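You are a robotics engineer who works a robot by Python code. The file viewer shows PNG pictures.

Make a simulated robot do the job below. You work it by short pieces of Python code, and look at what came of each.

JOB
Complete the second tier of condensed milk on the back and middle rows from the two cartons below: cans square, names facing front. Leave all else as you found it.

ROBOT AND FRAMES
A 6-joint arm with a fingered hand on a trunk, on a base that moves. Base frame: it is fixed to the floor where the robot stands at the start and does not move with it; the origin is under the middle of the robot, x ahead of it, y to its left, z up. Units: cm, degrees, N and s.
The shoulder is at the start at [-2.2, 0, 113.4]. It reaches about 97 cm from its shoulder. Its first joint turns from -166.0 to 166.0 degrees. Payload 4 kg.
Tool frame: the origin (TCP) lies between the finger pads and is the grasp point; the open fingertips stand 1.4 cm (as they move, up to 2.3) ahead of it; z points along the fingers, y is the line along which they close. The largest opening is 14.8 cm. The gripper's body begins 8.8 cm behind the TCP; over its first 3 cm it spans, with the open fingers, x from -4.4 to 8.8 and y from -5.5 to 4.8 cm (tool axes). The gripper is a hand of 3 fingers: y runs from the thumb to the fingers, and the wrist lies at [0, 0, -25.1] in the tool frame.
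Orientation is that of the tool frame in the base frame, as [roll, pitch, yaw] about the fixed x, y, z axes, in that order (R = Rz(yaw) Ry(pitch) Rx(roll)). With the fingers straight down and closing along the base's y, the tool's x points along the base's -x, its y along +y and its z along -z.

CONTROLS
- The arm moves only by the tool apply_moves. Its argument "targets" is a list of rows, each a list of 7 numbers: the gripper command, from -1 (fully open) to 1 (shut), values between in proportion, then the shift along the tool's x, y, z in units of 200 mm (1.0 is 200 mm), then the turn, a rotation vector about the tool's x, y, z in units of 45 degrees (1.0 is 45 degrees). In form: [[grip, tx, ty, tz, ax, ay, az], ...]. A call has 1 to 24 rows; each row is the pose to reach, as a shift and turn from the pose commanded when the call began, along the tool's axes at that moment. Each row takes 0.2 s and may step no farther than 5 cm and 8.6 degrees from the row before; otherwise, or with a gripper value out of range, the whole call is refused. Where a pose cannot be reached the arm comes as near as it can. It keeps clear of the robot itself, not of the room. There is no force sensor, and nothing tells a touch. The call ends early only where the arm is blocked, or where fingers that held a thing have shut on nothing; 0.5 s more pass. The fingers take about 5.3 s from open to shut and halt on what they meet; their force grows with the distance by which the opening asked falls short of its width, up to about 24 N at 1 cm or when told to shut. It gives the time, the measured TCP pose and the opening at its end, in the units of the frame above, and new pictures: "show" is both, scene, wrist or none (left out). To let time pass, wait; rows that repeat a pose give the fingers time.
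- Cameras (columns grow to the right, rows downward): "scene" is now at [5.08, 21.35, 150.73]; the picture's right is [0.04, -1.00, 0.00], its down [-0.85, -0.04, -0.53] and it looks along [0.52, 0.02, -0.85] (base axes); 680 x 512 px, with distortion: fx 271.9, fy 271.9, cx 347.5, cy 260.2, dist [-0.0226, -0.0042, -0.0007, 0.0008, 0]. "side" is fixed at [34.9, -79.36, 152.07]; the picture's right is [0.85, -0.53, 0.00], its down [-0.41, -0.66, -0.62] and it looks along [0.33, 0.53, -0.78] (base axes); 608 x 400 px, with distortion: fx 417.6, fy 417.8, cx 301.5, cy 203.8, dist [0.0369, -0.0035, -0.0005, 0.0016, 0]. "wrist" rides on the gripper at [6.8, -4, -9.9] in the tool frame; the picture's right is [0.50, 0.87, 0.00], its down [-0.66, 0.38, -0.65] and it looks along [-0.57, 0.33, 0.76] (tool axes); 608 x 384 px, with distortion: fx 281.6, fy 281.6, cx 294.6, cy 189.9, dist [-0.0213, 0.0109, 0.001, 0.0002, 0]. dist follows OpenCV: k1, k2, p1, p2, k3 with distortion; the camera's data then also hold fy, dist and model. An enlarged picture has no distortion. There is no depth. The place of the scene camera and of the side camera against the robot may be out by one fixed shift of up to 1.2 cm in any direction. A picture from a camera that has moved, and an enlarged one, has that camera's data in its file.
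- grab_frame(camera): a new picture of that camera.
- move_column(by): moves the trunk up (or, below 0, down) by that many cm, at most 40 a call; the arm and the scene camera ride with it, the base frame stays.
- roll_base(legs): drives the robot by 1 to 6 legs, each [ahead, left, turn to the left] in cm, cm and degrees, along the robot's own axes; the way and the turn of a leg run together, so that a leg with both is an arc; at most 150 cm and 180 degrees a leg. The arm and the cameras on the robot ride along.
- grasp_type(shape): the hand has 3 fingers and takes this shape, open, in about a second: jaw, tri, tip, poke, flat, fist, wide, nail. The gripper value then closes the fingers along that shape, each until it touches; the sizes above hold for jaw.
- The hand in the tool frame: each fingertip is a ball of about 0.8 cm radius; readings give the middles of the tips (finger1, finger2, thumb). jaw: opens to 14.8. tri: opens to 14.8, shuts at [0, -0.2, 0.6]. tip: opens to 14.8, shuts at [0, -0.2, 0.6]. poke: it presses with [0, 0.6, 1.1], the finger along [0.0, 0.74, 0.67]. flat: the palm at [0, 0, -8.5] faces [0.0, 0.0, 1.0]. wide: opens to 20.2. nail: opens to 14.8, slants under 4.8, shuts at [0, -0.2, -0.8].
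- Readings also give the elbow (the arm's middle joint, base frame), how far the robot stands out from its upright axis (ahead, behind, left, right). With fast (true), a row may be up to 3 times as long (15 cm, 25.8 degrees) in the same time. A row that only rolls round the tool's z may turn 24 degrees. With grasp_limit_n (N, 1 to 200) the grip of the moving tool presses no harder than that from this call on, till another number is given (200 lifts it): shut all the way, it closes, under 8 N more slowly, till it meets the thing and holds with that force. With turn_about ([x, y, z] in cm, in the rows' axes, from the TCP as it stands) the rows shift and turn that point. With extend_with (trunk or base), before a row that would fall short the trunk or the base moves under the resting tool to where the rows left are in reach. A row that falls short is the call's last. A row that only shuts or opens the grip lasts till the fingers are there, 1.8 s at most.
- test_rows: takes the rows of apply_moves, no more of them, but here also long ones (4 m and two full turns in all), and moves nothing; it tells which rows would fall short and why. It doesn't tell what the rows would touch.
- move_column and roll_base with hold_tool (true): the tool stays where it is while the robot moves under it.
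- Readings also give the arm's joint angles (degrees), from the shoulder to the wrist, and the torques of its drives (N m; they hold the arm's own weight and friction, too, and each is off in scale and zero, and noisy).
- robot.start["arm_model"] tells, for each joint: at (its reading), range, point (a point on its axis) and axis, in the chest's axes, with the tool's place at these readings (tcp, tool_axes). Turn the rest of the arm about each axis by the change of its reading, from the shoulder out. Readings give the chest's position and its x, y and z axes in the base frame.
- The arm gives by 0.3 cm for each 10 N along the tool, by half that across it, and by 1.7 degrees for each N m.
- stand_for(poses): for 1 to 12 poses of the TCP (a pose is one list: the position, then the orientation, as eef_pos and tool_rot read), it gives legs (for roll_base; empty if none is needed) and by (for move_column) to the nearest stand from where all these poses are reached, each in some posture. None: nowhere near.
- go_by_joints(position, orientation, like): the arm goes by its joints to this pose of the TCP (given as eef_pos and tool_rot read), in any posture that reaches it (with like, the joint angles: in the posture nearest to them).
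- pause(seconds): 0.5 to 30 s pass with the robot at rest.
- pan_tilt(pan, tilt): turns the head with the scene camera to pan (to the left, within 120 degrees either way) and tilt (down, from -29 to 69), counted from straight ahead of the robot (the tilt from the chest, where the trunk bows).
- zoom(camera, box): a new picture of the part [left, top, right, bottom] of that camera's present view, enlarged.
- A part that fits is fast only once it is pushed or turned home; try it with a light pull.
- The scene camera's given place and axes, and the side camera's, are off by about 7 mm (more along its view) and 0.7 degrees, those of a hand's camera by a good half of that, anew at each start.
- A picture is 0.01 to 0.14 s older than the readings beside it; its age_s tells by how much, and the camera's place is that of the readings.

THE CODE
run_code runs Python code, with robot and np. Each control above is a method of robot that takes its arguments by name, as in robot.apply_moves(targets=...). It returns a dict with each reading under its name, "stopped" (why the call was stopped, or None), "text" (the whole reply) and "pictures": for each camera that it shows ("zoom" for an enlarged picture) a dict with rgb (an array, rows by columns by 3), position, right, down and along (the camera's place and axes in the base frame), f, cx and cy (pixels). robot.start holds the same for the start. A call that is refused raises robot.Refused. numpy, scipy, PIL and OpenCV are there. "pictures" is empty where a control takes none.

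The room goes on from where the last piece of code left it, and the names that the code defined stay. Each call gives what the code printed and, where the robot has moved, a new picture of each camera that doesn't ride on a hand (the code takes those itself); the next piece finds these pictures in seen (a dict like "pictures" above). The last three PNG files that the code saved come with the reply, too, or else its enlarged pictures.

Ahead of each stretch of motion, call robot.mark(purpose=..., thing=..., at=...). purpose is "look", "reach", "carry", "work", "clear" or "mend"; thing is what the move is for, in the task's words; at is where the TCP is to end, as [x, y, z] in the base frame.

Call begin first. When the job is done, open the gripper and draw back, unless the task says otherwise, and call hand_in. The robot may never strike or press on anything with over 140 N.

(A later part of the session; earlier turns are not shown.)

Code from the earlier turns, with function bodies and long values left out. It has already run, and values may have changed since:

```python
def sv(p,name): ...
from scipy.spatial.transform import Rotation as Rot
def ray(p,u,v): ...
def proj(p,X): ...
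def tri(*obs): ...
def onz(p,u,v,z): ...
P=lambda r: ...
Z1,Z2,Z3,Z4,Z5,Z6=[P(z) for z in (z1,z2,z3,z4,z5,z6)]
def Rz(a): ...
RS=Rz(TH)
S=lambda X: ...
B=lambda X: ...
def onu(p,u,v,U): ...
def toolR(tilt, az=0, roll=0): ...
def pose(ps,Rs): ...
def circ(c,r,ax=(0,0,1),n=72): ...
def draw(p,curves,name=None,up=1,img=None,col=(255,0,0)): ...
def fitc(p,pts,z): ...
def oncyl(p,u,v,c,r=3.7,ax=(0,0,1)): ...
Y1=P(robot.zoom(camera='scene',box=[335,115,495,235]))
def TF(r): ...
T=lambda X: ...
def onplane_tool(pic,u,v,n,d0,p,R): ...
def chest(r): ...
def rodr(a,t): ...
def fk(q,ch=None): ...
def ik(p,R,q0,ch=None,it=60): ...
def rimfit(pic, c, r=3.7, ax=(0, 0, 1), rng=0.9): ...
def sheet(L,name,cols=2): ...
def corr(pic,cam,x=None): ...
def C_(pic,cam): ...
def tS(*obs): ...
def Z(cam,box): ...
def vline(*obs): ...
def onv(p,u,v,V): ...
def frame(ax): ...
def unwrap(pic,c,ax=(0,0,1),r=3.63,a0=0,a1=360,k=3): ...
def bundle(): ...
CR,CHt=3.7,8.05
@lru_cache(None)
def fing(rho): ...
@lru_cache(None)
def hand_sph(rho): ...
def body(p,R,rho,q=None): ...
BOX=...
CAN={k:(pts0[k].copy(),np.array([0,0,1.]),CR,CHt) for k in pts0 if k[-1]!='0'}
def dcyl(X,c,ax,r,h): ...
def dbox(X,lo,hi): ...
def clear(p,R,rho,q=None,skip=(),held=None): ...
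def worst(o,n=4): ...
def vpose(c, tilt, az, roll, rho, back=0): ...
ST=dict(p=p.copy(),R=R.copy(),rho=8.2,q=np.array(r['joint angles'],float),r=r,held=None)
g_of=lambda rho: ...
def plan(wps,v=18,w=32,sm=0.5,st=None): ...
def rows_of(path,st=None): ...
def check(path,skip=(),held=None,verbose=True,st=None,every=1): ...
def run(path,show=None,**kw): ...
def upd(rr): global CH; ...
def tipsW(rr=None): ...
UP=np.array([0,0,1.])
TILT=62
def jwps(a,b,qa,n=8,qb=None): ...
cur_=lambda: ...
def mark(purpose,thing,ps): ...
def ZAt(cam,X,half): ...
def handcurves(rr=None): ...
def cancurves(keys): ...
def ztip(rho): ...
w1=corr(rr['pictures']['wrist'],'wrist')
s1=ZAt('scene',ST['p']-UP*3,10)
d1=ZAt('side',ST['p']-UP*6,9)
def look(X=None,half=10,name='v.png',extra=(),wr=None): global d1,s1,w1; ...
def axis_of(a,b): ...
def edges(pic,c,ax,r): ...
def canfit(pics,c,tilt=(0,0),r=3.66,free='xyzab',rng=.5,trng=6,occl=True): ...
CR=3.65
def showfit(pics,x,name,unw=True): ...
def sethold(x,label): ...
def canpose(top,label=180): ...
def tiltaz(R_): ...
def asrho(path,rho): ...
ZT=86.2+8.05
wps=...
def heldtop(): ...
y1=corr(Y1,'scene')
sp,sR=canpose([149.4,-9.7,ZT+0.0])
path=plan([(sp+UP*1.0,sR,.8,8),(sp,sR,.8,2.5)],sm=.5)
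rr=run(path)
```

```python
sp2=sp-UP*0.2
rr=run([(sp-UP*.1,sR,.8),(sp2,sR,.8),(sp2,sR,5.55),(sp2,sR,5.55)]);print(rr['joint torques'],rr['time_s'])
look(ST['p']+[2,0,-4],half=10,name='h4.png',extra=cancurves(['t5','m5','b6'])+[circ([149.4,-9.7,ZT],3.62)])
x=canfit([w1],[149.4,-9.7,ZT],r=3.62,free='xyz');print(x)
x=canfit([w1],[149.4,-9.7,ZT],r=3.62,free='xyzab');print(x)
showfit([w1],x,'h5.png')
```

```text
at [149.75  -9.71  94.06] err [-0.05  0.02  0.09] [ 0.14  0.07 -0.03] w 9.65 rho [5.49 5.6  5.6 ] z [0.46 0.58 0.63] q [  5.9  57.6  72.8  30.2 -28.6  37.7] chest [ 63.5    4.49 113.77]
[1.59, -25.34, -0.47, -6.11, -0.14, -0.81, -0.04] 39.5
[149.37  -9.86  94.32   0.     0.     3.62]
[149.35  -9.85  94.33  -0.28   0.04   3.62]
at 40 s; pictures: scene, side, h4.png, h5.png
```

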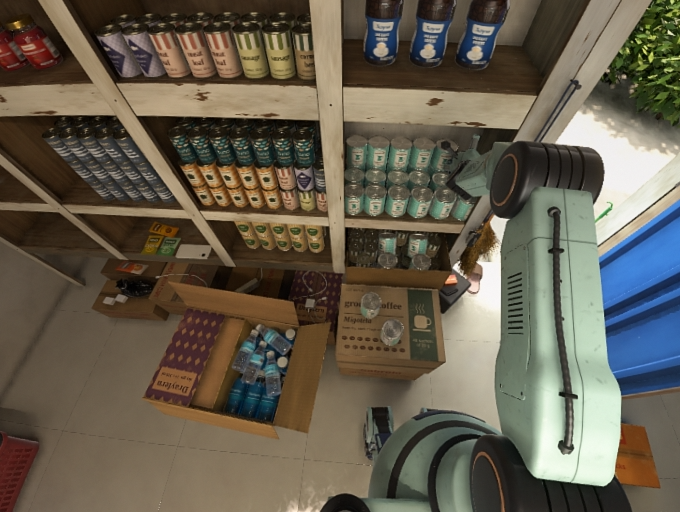

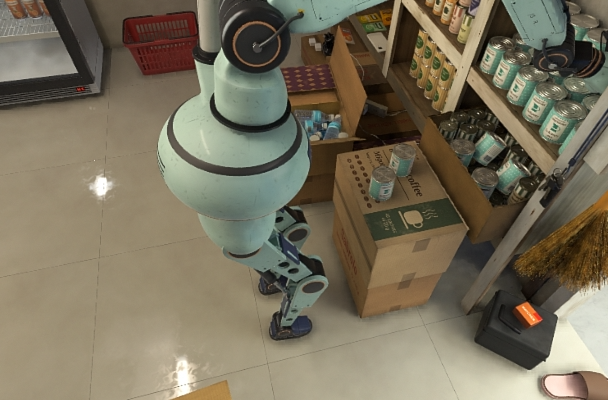

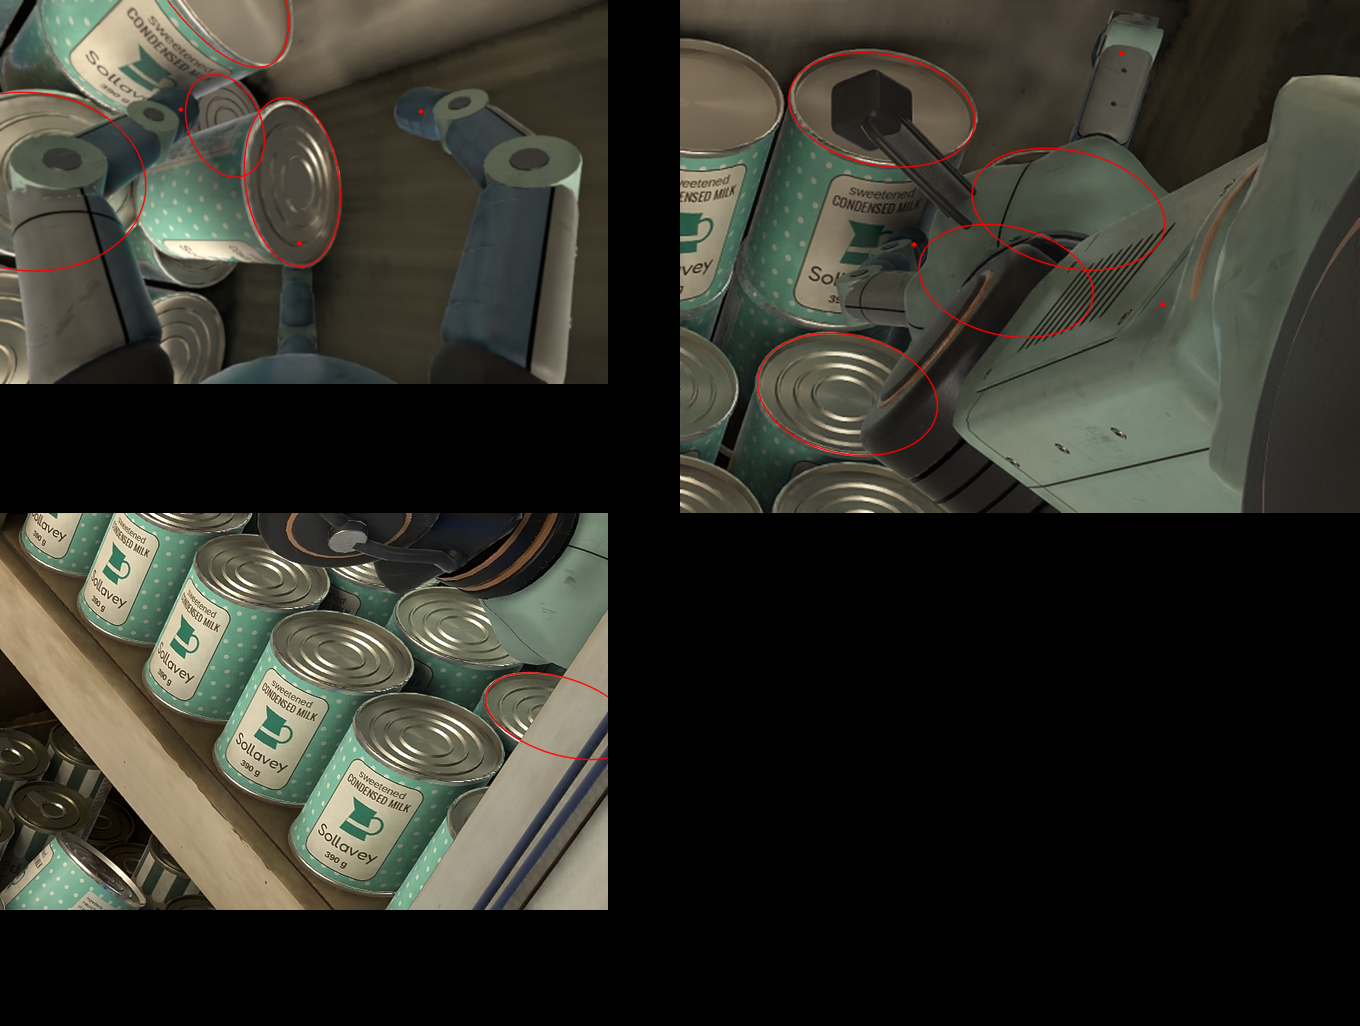

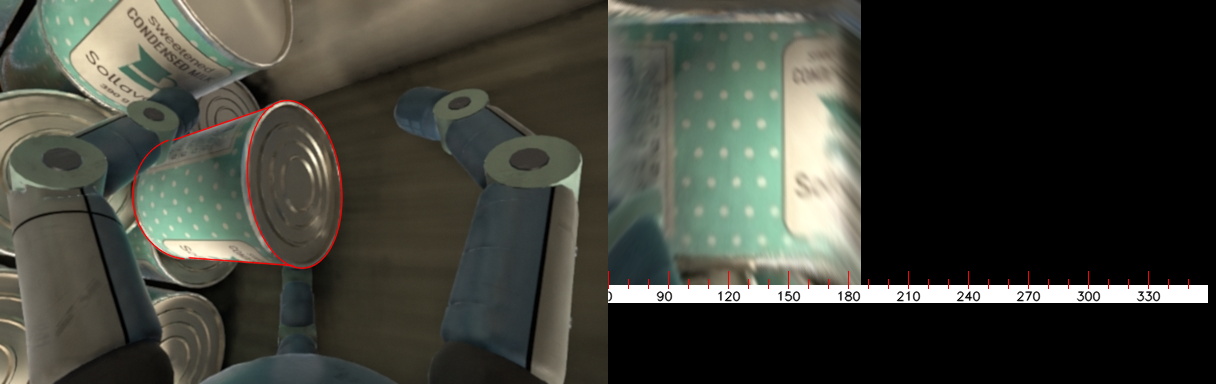

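```python
RC=4.3;PR=3.0;PH=5.2
PB=np.sqrt(RC**2-.75*PR**2)
def ppose(c,az,back=PB,rho=PR,tilt=68,roll=60,h=PH):
    return (*vpose([c[0],c[1],86.25+h],tilt,az,roll,rho,back),rho)
c0=np.array([149.36,-9.85]);c1=CAN['b6'][0][:2]
CAN['N']=(np.r_[c0,94.3],UP,3.55,CHt)
w_re=[ppose(c0,-19,2.4,5.4,h=5.0)+(6,),ppose(c0,-17,3.3,4.3)+(6,),ppose(c0,-15,PB+.5)+(6,)]
path=plan(w_re,sm=.4);e=check(path)
cm=c0+(c1-c0)*.5+[0,-.15];ce=c0+(c1-c0)*.75+[0,-.1]
w_pu=[ppose(c0,-15)+(3,),ppose(cm,-15)+(3,),ppose(ce,-15)+(3,)]
check(plan(w_pu+[ppose(c1,-15)+(3,)],sm=.4,st=e),skip=['N'],st=e,verbose=False)
```

```text
0 [149.5  -9.7  94. ] 5.53 [  6.  57.  73.  29. -29.  38.]  [(0.29, 'N', 'f1l2'), (0.29, 't5', 'f2l2')]
1 [148.8  -9.5  94. ] 5.48 [  6.  56.  76.  27. -29.  41.]  [(0.44, 'N', 'f1l2'), (0.74, 'rwall', 'f1l2')]
2 [147.9  -9.3  94. ] 5.38 [  6.  55.  78.  25. -30.  44.]  [(0.72, 'N', 'f1l2'), (0.92, 'rpost', 'palm')]
3 [147.4  -9.2  93.9] 5.19 [  6.  54.  80.  23. -31.  46.]  [(0.81, 'N', 'f2l2'), (0.83, 'rpost', 'palm')]
4 [147.1  -9.1  93.8] 4.95 [  7.  54.  81.  21. -31.  47.]  [(0.74, 'N', 'f2l2'), (0.79, 'rpost', 'palm')]
5 [146.9  -9.1  93.8] 4.71 [  7.  54.  82.  20. -32.  48.]  [(0.69, 'N', 'f2l2'), (0.76, 'rpost', 'palm')]
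6 [146.6  -9.   93.7] 4.47 [  7.  54.  82.  19. -32.  49.]  [(0.64, 'N', 'f2l2'), (0.68, 'rpost', 'f1l0')]
7 [146.4  -9.   93.6] 4.22 [  7.  54.  83.  18. -32.  50.]  [(0.55, 'rpost', 'f1l0'), (0.59, 'N', 'f2l2')]
8 [146.2  -8.9  93.5] 3.98 [  7.  53.  83.  17. -33.  50.]  [(0.45, 'rpost', 'f1l0'), (0.53, 'N', 'f2l2')]
9 [146.1  -8.9  93.4] 3.73 [  7.  53.  84.  15. -33.  51.]  [(0.36, 'rpost', 'f1l0'), (0.46, 'N', 'f2l2')]
10 [145.9  -8.9  93.3] 3.48 [  7.  53.  84.  14. -33.  52.]  [(0.28, 'rpost', 'f1l0'), (0.41, 'N', 'f2l2')]
11 [145.7  -8.9  93.2] 3.24 [  8.  53.  85.  13. -33.  53.]  [(0.2, 'rpost', 'f1l0'), (0.38, 'N', 'f2l2')]
12 [145.6  -8.8  93.1] 3.06 [  8.  53.  85.  13. -34.  53.]  [(0.16, 'rpost', 'f1l0'), (0.36, 'N', 'f2l2')]
13 [145.6  -8.8  93.1] 3.0 [  8.  53.  85.  12. -34.  53.]  [(0.14, 'rpost', 'f1l0'), (0.36, 'N', 'f2l2')]
rows 14 maxdq 3 q [  8.  53.  85.  12. -34.  53.] [(0.14, 'rpost', 'f1l0@13'), (0.29, 'N', 'f1l2@0'), (0.29, 't5', 'f2l2@0'), (0.54, 'rwall', 'f1l2@0'), (2.67, 'cord', 'palm@13'), (3.93, 'm5', 'f2l2@0')]
rows 14 maxdq 2 q [  8.  61.  66.  17. -23.  48.] [(-0.18, 't5', 'f2l2@13'), (-0.0, 'rpost', 'palm@4'), (1.03, 'rwall', 'f1l1@13'), (2.66, 'cord', 'palm@1'), (3.99, 'm5', 'f2l2@0'), (3.99, 'm6', 'f1l2@2')]
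at 40 s; pictures: none, as the robot has not moved
```

```python
def ppose(c,az,back=None,rho=2.7,tilt=68,roll=60,h=5.45,extra=0):
    if back is None:back=np.sqrt(RC**2-.75*rho**2)+extra
    return (*vpose([c[0],c[1],86.25+h],tilt,az,roll,rho,back),rho)
w_re=[ppose(c0,-20,2.4,5.4,h=5.0)+(6,),ppose(c0,-20,3.4,4.3)+(6,),ppose(c0,-19,extra=.6)+(6,)]
e=check(plan(w_re,sm=.4),verbose=False)
w_pu=[ppose(c0,-19)+(2,),ppose(cm,-18)+(3,),ppose(ce,-17)+(3,)]
check(plan(w_pu+[ppose(c1,-16)+(3,)],sm=.4,st=e),skip=['N'],st=e,verbose=False)
mark('work','slide the can into the back row, right end',ppose(c1,-16)[0])
rr=run(plan(w_re,sm=.4));print(rr['joint torques'])
rr=run(plan(w_pu,sm=.4));print(rr['joint torques'])
look(ST['p']+[2,0,-4],half=10,name='h4.png',extra=cancurves(['t5','m5','m6','b6'])+[circ([*ce,94.3],3.62)])
x=canfit([w1],[*ce,94.3],r=3.62,free='xyzab');print(x,ce)
showfit([w1],x,'h5.png')
```

```text
rows 15 maxdq 3 q [  6.  53.  85.  22. -35.  47.] [(0.28, 'N', 'f1l2@0'), (0.29, 't5', 'f2l2@0'), (0.56, 'rwall', 'f1l2@0'), (0.81, 'rpost', 'f1l0@14'), (3.74, 'cord', 'palm@12'), (3.93, 'm5', 'f2l2@0')]
rows 14 maxdq 2 q [  8.  61.  66.  20. -23.  46.] [(-0.01, 't5', 'f2l2@13'), (0.81, 'rpost', 'palm@5'), (1.39, 'rwall', 'f1l1@13'), (3.6, 'cord', 'palm@3'), (4.21, 'm5', 'f2l2@0'), (4.21, 'm6', 'f1l2@3')]
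at [145.27  -8.51  93.22] err [-0.08 -0.04  0.05] [-0.17 -0.11  0.05] w 3.84 rho [2.61 2.66 2.72] z [0.51 0.65 0.56] q [  5.7  52.9  85.5  22.3 -35.   47.2] chest [ 63.5    4.49 113.77]
[1.42, -23.96, -0.28, -5.71, -0.1, -0.86, -0.07]
at [150.21  -9.99  93.22] err [-0.13 -0.09  0.05] [-0.11  0.19 -0.03] w 3.86 rho [2.61 2.71 2.72] z [0.51 0.54 0.56] q [  7.3  58.5  71.6  21.5 -26.1  45.1] chest [ 63.49   4.49 113.77]
[1.06, -25.89, -0.45, -6.94, -0.18, -1.1, 0.02]
[153.9  -11.05  94.13  -2.02   2.69   3.62] [153.82 -10.97]
at 46 s; pictures: scene, side, h4.png, h5.png
```

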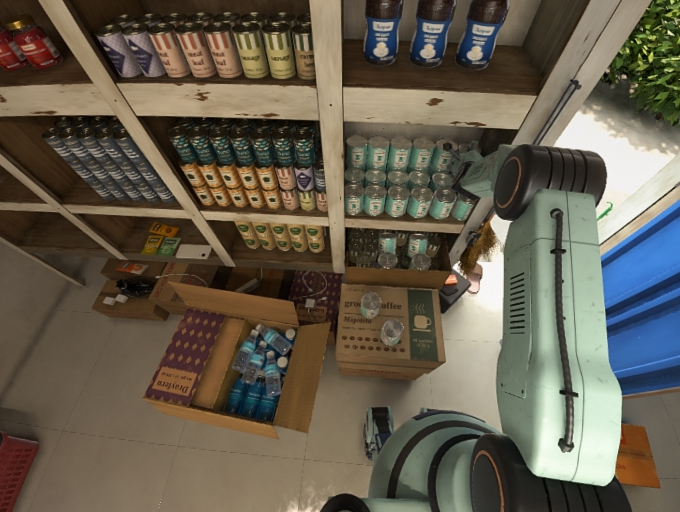

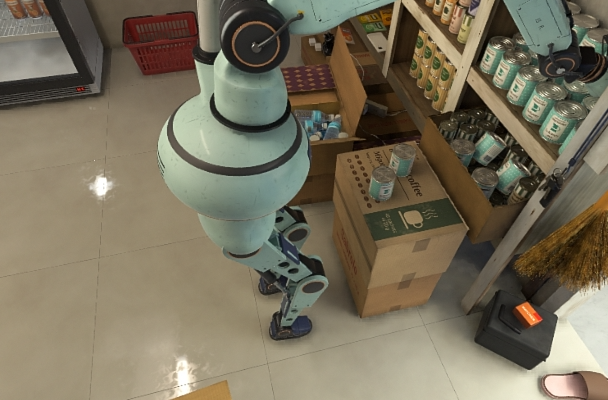

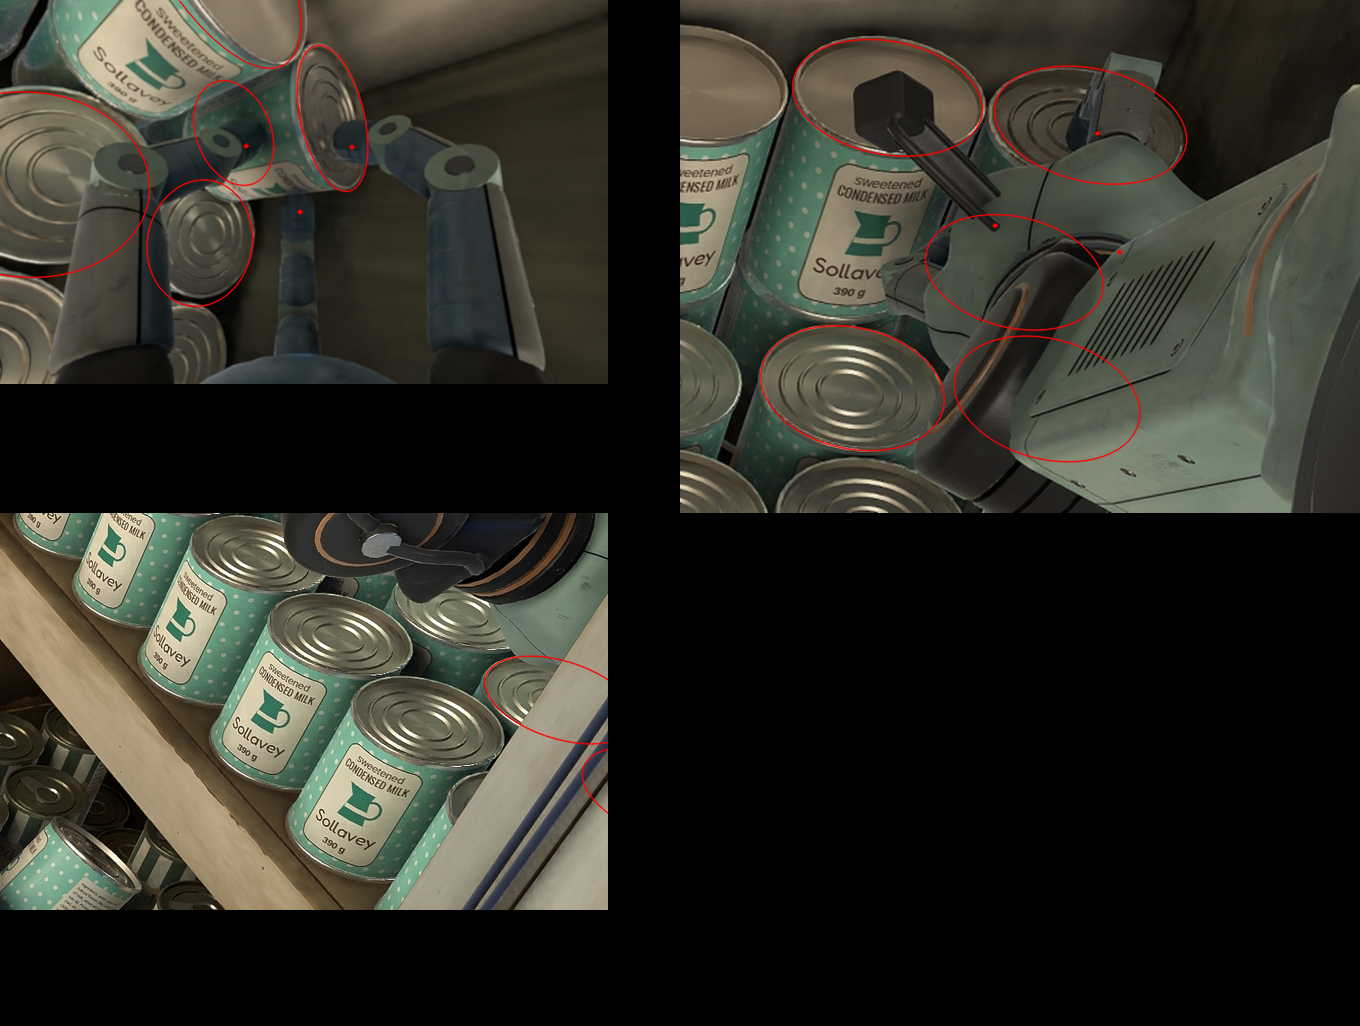

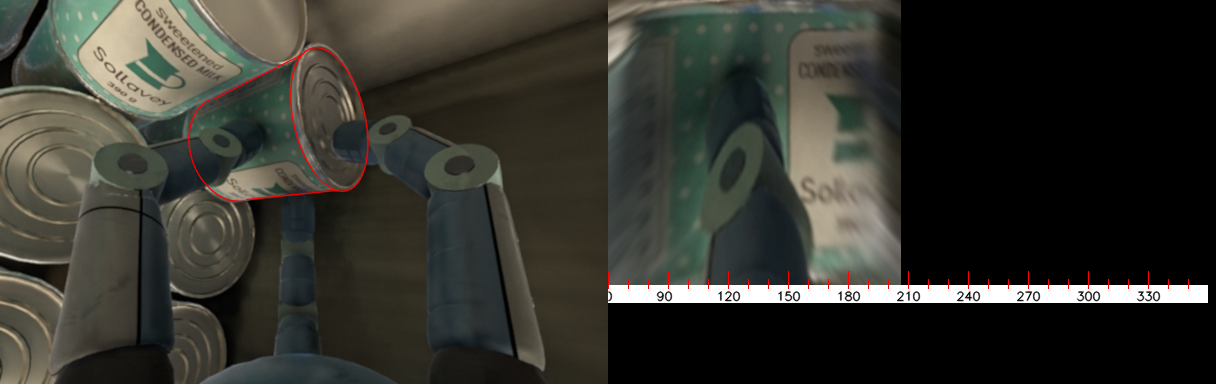

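```python
rr=run(plan([ppose(c1+[0,-.1],-16)+(2.5,)],sm=.4));print(rr['joint torques'])
look(ST['p']+[3,0,-2],half=8,name='h4.png',extra=cancurves(['t5','m5','m6'])+[circ([*c1,94.27],3.66)])
print(S(onz(s1,*rimfit(s1,np.r_[c1,94.27],rng=.5)[0],94.27)),S(onz(s1,*rimfit(s1,CAN['t5'][0],rng=.5)[0],94.27)),c1,CAN['t5'][0])
print(canfit([w1],[*c1,94.3],r=3.62,free='xyz'))
```

```text
at [151.63 -10.17  93.34] err [-0.18  0.14  0.17] [-0.08 -0.31 -0.33] w 3.79 rho [2.61 2.59 2.72] z [0.51 0.61 0.56] q [  7.8  60.7  66.9  20.  -23.8  45.7] chest [ 63.48   4.49 113.77]
[1.43, -25.69, -0.46, -6.68, -0.2, -0.85, -0.01]
[155.23 -10.99  94.27] [155.31  -3.47  94.27] [155.31 -11.21] [155.13  -3.36  94.27]
[155.57 -11.2   94.46   0.     0.     3.62]
at 48 s; pictures: scene, side, h4.png
```

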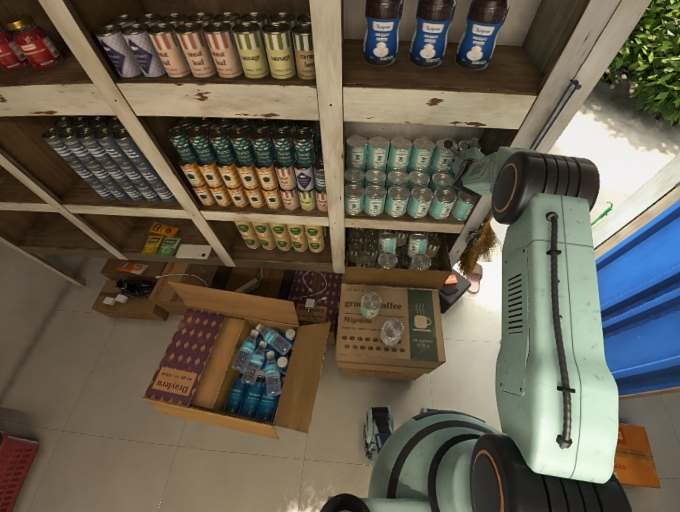

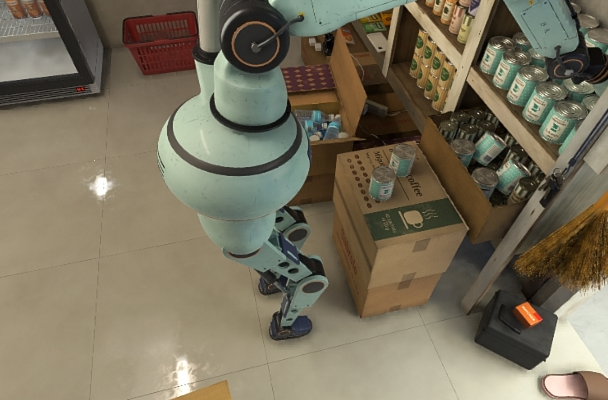

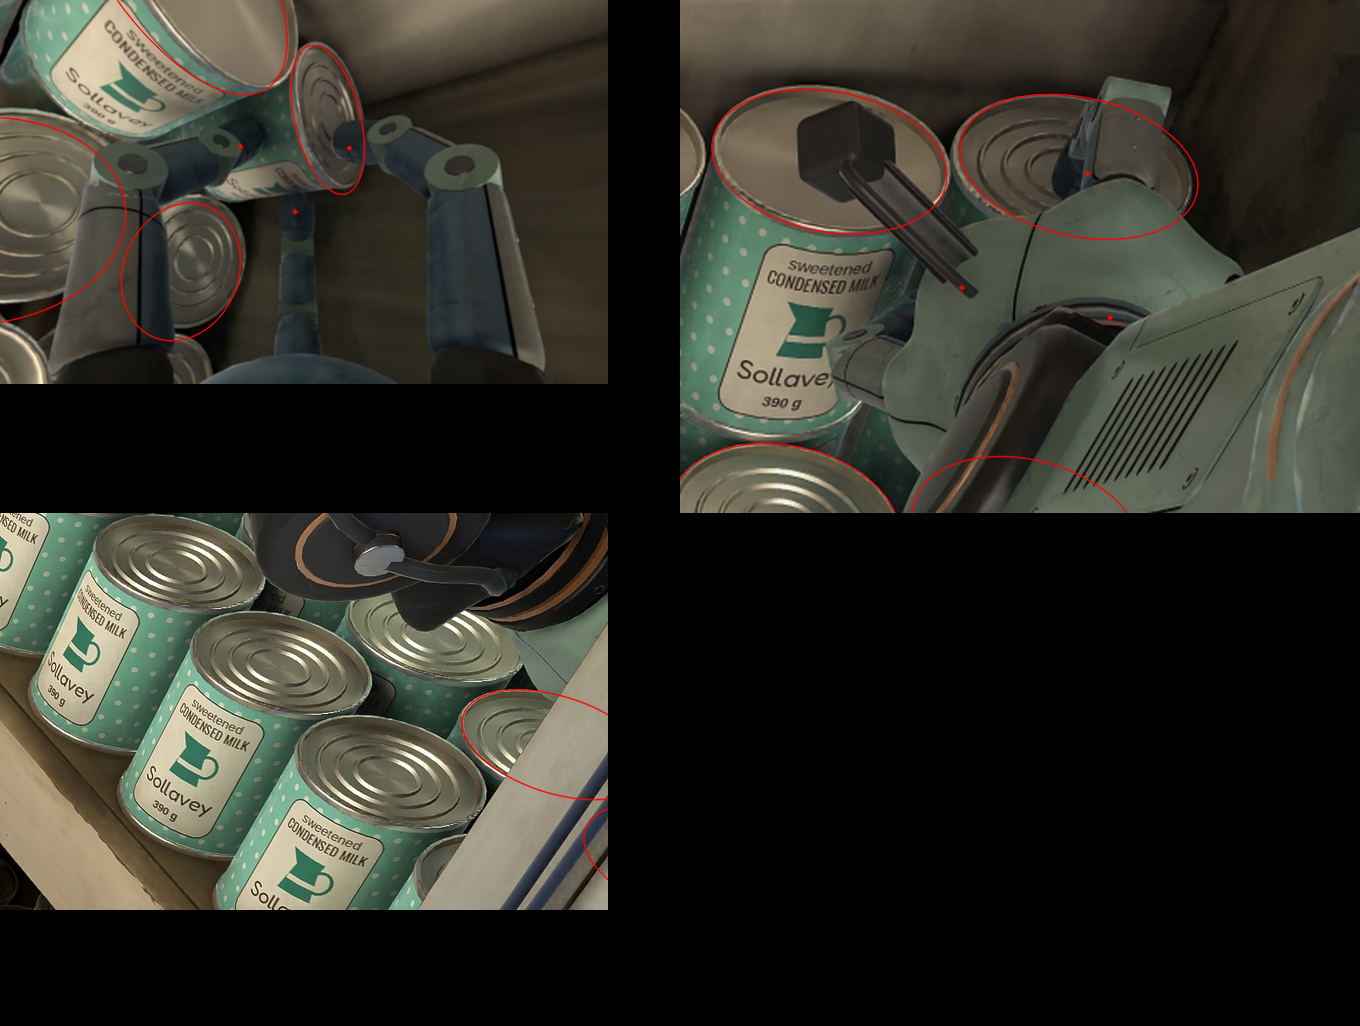

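```python
del CAN['N'];CAN['t6']=(np.array([155.25,-11.0,94.27]),UP,CR,CHt)
for a in (-38,-42,-46):
    pp,RR=vpose(CAN['m6'][0]+UP*5.2,68,a,60,5.0);q,_=ik(pp,RR,[3,55,0,74,50,-40,20]);print(a,q,worst(clear(pp,RR,5.55,q)))
az=268-180-42
gp,gR=vpose(CAN['B'][0]-UP*3.0,TILT,az,60,5.0,back=0.1)
pre=gp-gR[:,2]*5+UP*3
p_,R_=ST['p'],ST['R']
w_out=[(p_+[-6,2.4,.8],R_,2.7,10),(np.array([131,-1.5,95.]),toolR(62,-12,60),3.2,16)]
w_in=[(np.array([112,2,80.]),toolR(55,20,60),5.2),(pre,gR,5.9),(gp,gR,5.8,8)]
path=plan(w_out+w_in,v=20,sm=.6);check(path,every=3);
```

```text
-38 [  1.91  59.5    0.    67.88  65.35 -37.26  15.73] [(0.16, 'rwall', 'f1l2'), (1.18, 't5', 'f2l2'), (1.52, 't6', 'f2l2'), (2.09, 'rpost', 'f1l0')]
-42 [  0.81  61.01   0.    64.41  72.75 -40.1   10.61] [(0.38, 'rwall', 'f1l2'), (0.89, 't5', 'f2l2'), (1.18, 't6', 'f2l2'), (2.35, 'rpost', 'f1l0')]
-46 [ -0.19  62.79   0.    60.34  79.49 -43.28   5.89] [(0.62, 'rwall', 'f1l2'), (0.64, 't5', 'f2l2'), (0.85, 't6', 'f2l2'), (2.5, 'rpost', 'f1l0')]
0 [151.5 -10.2  93.2] 2.7 [  8.  60.  67.  19. -24.  46.]  [(-0.1, 't6', 'f2l2'), (0.23, 't5', 'f2l2')]
3 [147.2  -8.4  93.8] 2.71 [  7.  54.  81.  17. -31.  50.]  [(1.05, 'rpost', 'palm'), (2.93, 't6', 'f0l2')]
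6 [139.4  -5.1  94.4] 2.92 [  5.  44. 101.  14. -38.  53.]  [(1.69, 'rpost', 'f1l1'), (3.79, 'cord', 'f1l1')]
9 [130.9  -1.7  94.1] 3.28 [  3.  37. 119.   9. -45.  57.]  [(7.09, 'rpost', 'f1l2'), (7.76, 'f4', 'f2l2')]
12 [123.4  -0.1  89. ] 4.01 [  8.  40. 130.  -9. -56.  61.]  [(11.61, 'f5', 'f0l2'), (11.95, 'f4', 'f0l2')]
15 [115.9   1.3  83.1] 4.78 [ 15.  48. 136. -26. -67.  56.]  [(16.77, 'board', 'f0l2'), (16.88, 'f4', 'f0l2')]
18 [109.    3.7  75.7] 5.38 [ 22.  64. 134. -42. -76.  44.]  [(14.14, 'B', 'f2l2'), (17.06, 'ofront', 'f1l2')]
21 [102.7   7.3  66.5] 5.76 [ 26.  83. 122. -57. -78.  32.]  [(4.73, 'B', 'f2l2'), (12.88, 'carton', 'f1l2')]
24 [101.6  10.   60.8] 5.86 [ 23.  92. 112. -60. -78.  32.]  [(1.35, 'B', 'f1l2'), (7.09, 'carton', 'f1l2')]
27 [103.2  11.6  58. ] 5.8 [ 19.  95. 106. -56. -78.  35.]  [(0.59, 'B', 'f1l2'), (4.29, 'carton', 'f1l2')]
28 [103.3  11.8  57.8] 5.8 [ 18.  95. 106. -56. -78.  36.]  [(0.58, 'B', 'f1l2'), (4.07, 'carton', 'f1l2')]
rows 29 maxdq 7 q [ 18.  95. 106. -56. -78.  36.] [(-0.1, 't6', 'f2l2@0'), (0.23, 't5', 'f2l2@0'), (0.58, 'B', 'f1l2@28'), (0.61, 'rpost', 'f1l1@5'), (1.41, 'rwall', 'f1l1@0'), (3.58, 'cord', 'f1l1@5')]
at 48 s; pictures: none, as the robot has not moved
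```

```python
def locate(k,cam='scene',half=7,c=None):
    c=CAN[k][0] if c is None else np.asarray(c,float);pic=ZAt(cam,c-UP*2,half);X=S(onz(pic,*rimfit(pic,c,rng=.7)[0],c[2]));return X,pic
for k in 'AB':print(k,locate(k)[0],locate(k,'side')[0],CAN[k][0])
w_out=[(p_+[-6,2.6,.8],R_,2.7,10),(np.array([131,-0.5,95.]),toolR(62,-14,60),3.2,16)]
path=plan(w_out+w_in,v=20,sm=.6);check(path,verbose=False)
mark('clear','condensed milk can in the back row',path[8][0]);run(path[:9])
mark('reach','second condensed milk can on the closed carton',gp);rr=run(path[9:]+[(gp,gR,.8)]*2)
print(tipsW(),np.linalg.norm(tipsW()[1]-tipsW()[2]))
look(name='i1.png',extra=cancurves('AB'))
K=ZAt('scene',[153,-8,90],10);draw(K,[circ(CAN['b6'][0],3.7),circ(CAN['b6'][0]+UP*8.07,3.7)]+cancurves(['m5','m6']),'i2.png',up=2);
```

```text
A [112.92  19.11  58.28] [112.88  19.13  58.28] [112.86  19.12  58.28]
B [102.94  11.34  58.28] [102.86  11.35  58.28] [102.93  11.36  58.28]
rows 30 maxdq 7 q [ 18.  95. 106. -56. -78.  36.] [(-0.11, 't6', 'f2l2@0'), (0.22, 't5', 'f2l2@0'), (0.58, 'B', 'f1l2@29'), (0.97, 'rpost', 'f1l1@5'), (1.42, 'rwall', 'f1l1@0'), (3.87, 'cord', 'palm@3')]
at [134.54  -2.21  94.72] err [-0.09  0.06 -0.  ] [-0.17 -0.43  0.  ] w 4.5 rho [3.04 3.   3.06] z [0.61 0.55 0.61] q [  1.8  39.4 111.6  17.3 -42.6  53. ] chest [ 63.5    4.49 113.76]
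at [103.28  11.72  57.89] err [-0.04 -0.04  0.13] [ 0.26 -0.27 -0.09] w 6.31 rho [1.1  4.94 4.85] z [0.42 0.61 0.57] q [ 18.5  95.5 105.6 -56.1 -78.5  35.7] chest [ 63.49   4.48 113.77]
[[103.83  12.42  58.67]
 [106.01   8.3   55.52]
 [ 99.83  14.22  55.5 ]] 8.554770598911457
at 58 s; pictures: scene, side, i1.png, i2.png
```

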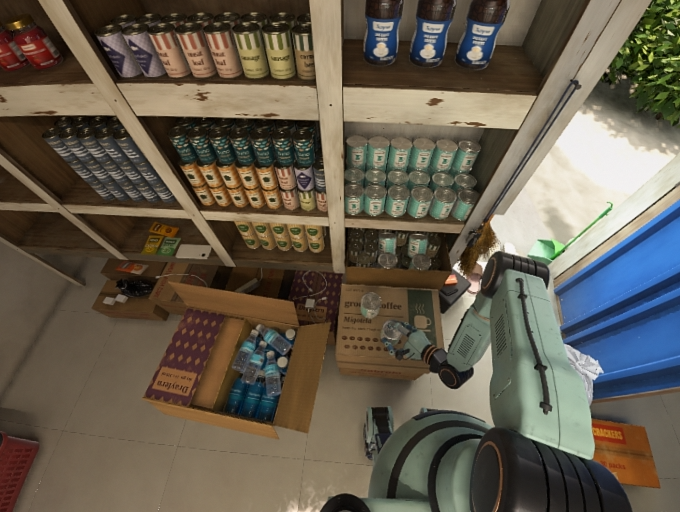

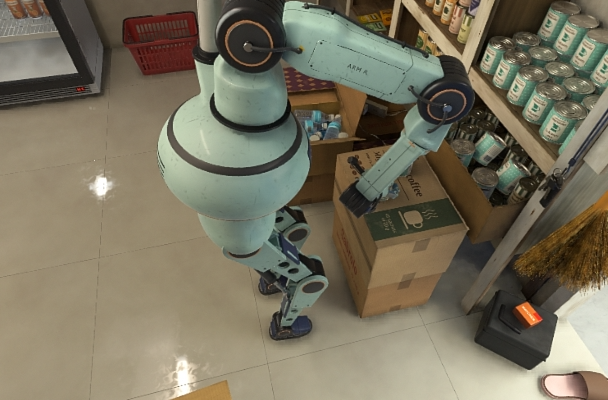

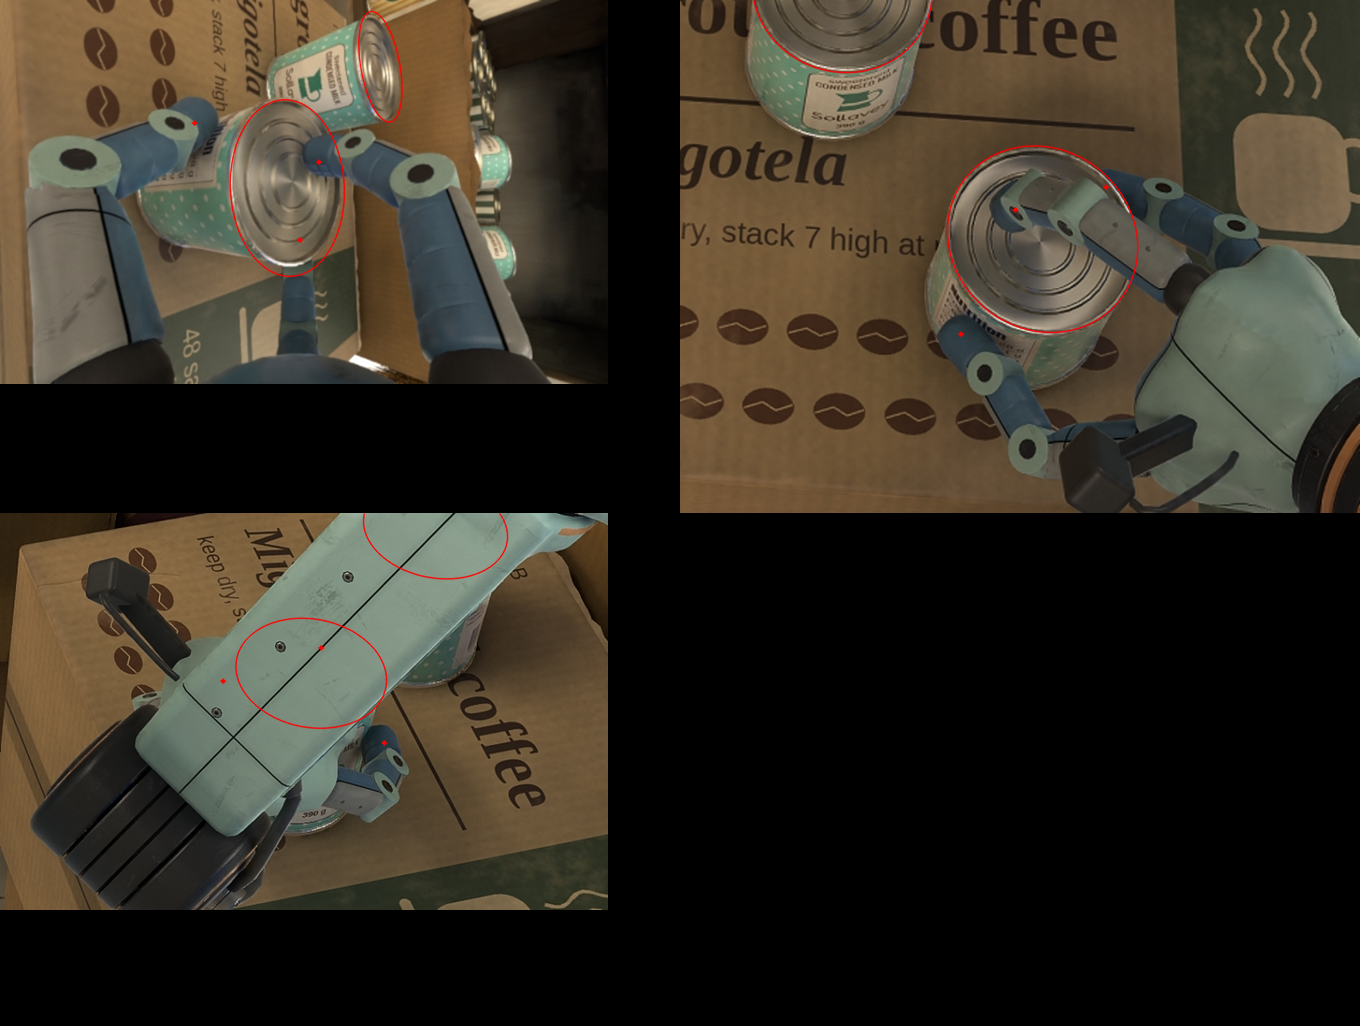

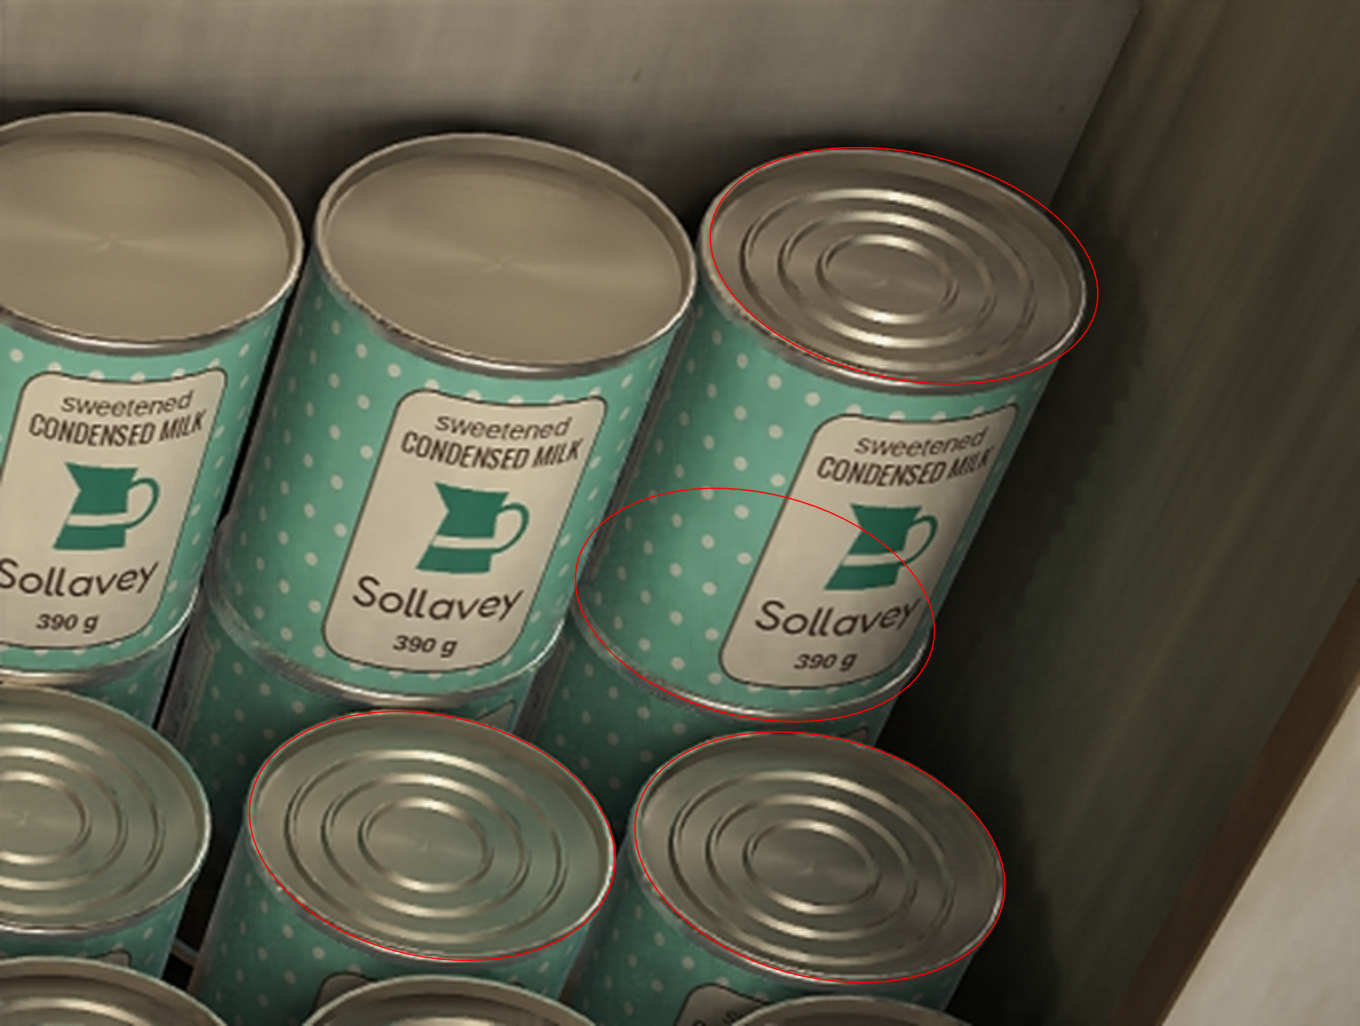

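```python
mark('carry','condensed milk can to the middle row, right end',CAN['m6'][0]+UP*8)
rr=run(plan([(gp+UP*2.5,gR,0.8)],v=3.5));print(rr['fingertips'],rr['joint torques'])
print(np.linalg.norm(tipsW()[1]-tipsW()[2]))
def look(X=None,half=10,name=None,extra=()):
    global w1,s1,d1
    X=ST['p']-UP*3 if X is None else X
    raw=dict(robot.grab_frame(camera='wrist')['pictures']['wrist']);pm,Rm=TF(ST['r'])
    D=Rot.from_matrix(ST['R']@Rm.T).as_rotvec();D=RS@Rot.from_rotvec(D*.7).as_matrix()@RS.T
    raw['position']=B(pm+.7*(ST['p']-pm))+D@(raw['position']-B(pm))
    for k in('right','down','along'):raw[k]=D@raw[k]
    w1=corr(raw,'wrist');s1=ZAt('scene',X,half);d1=ZAt('side',X,half)
    if name:
        cur=[t[None] for t in tipsW()]+list(extra);sheet([draw(w1,cur),draw(s1,cur),draw(d1,cur)],name)
look()
x=canfit([w1,s1],CAN['B'][0]+UP*2.2,(3,3),r=3.64);print(x);showfit([w1,s1],x,'i3.png')
```

```text
at [103.13  11.81  60.21] err [-0.18  0.05 -0.05] [ 0.04 -0.16 -0.04] w 6.23 rho [0.54 4.77 4.85] z [0.17 0.66 0.57] q [ 18.5  92.  110.4 -55.8 -79.   34.5] chest [ 63.52   4.5  113.77]
[[0.46, 0.28, 0.17], [-4.11, 2.43, 0.66], [0.03, -4.85, 0.57]] [1.31, -18.92, -0.61, 2.39, -0.87, -1.47, 0.04]
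8.375326859293311
[102.92  11.55  60.21   2.15   4.75   3.64]
at 60 s; pictures: scene, side, i3.png
```

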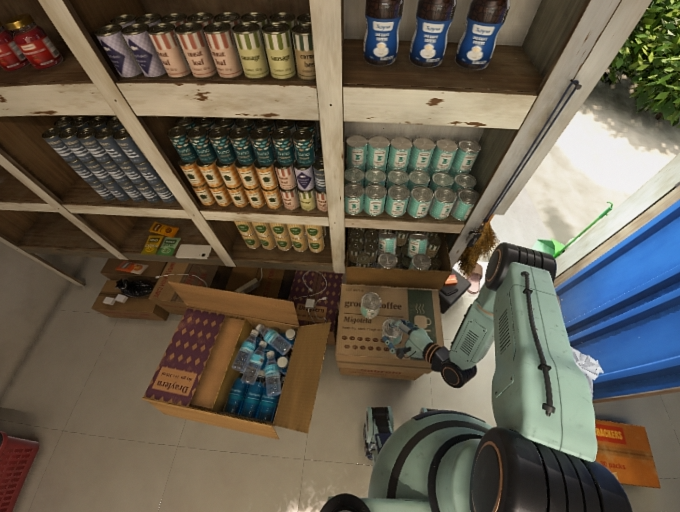

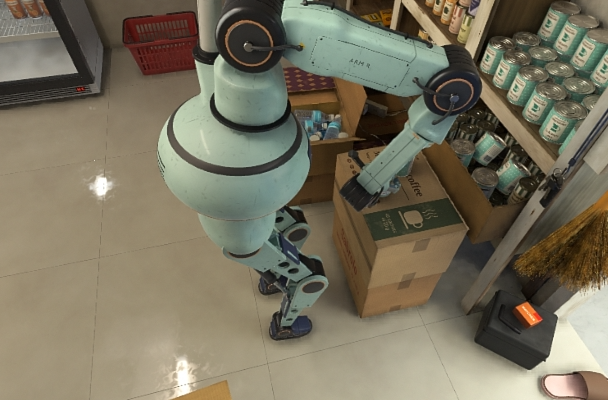

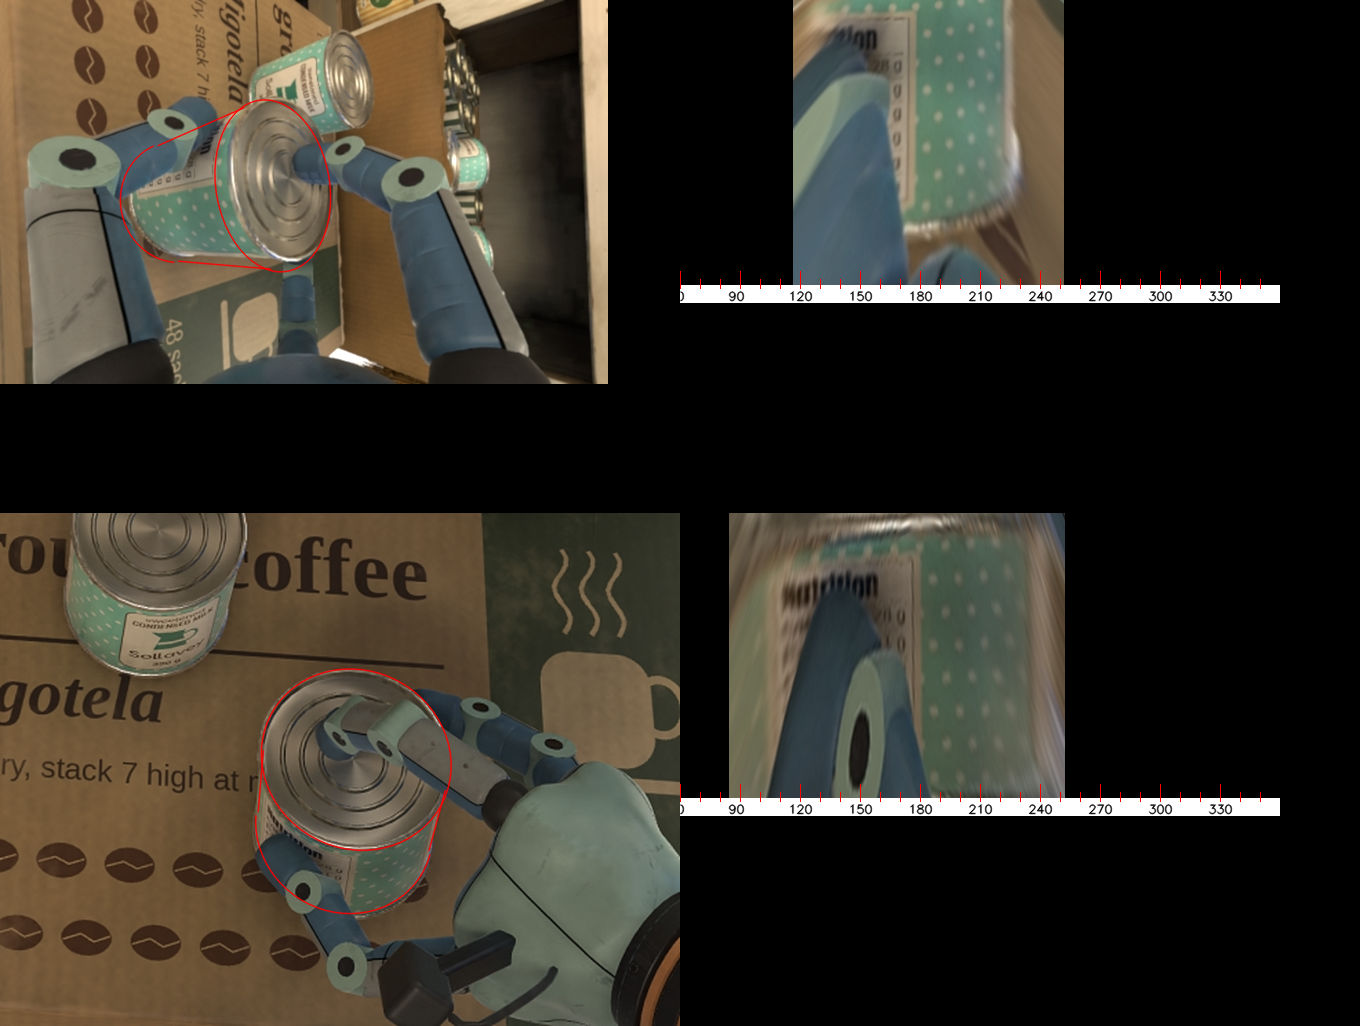

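```python
for pics in ([w1],[w1,s1,d1]):
    x=canfit(pics,[103.2,11.7,60.3],(6,6),r=3.64,rng=.6,trng=7);print(x)
showfit([w1,s1,d1],x,'i3.png')
```

```text
[103.73  11.73  60.03   5.12   4.28   3.64]
[103.46  11.84  60.27   3.57   5.13   3.64]
at 60 s; pictures: i3.png
```

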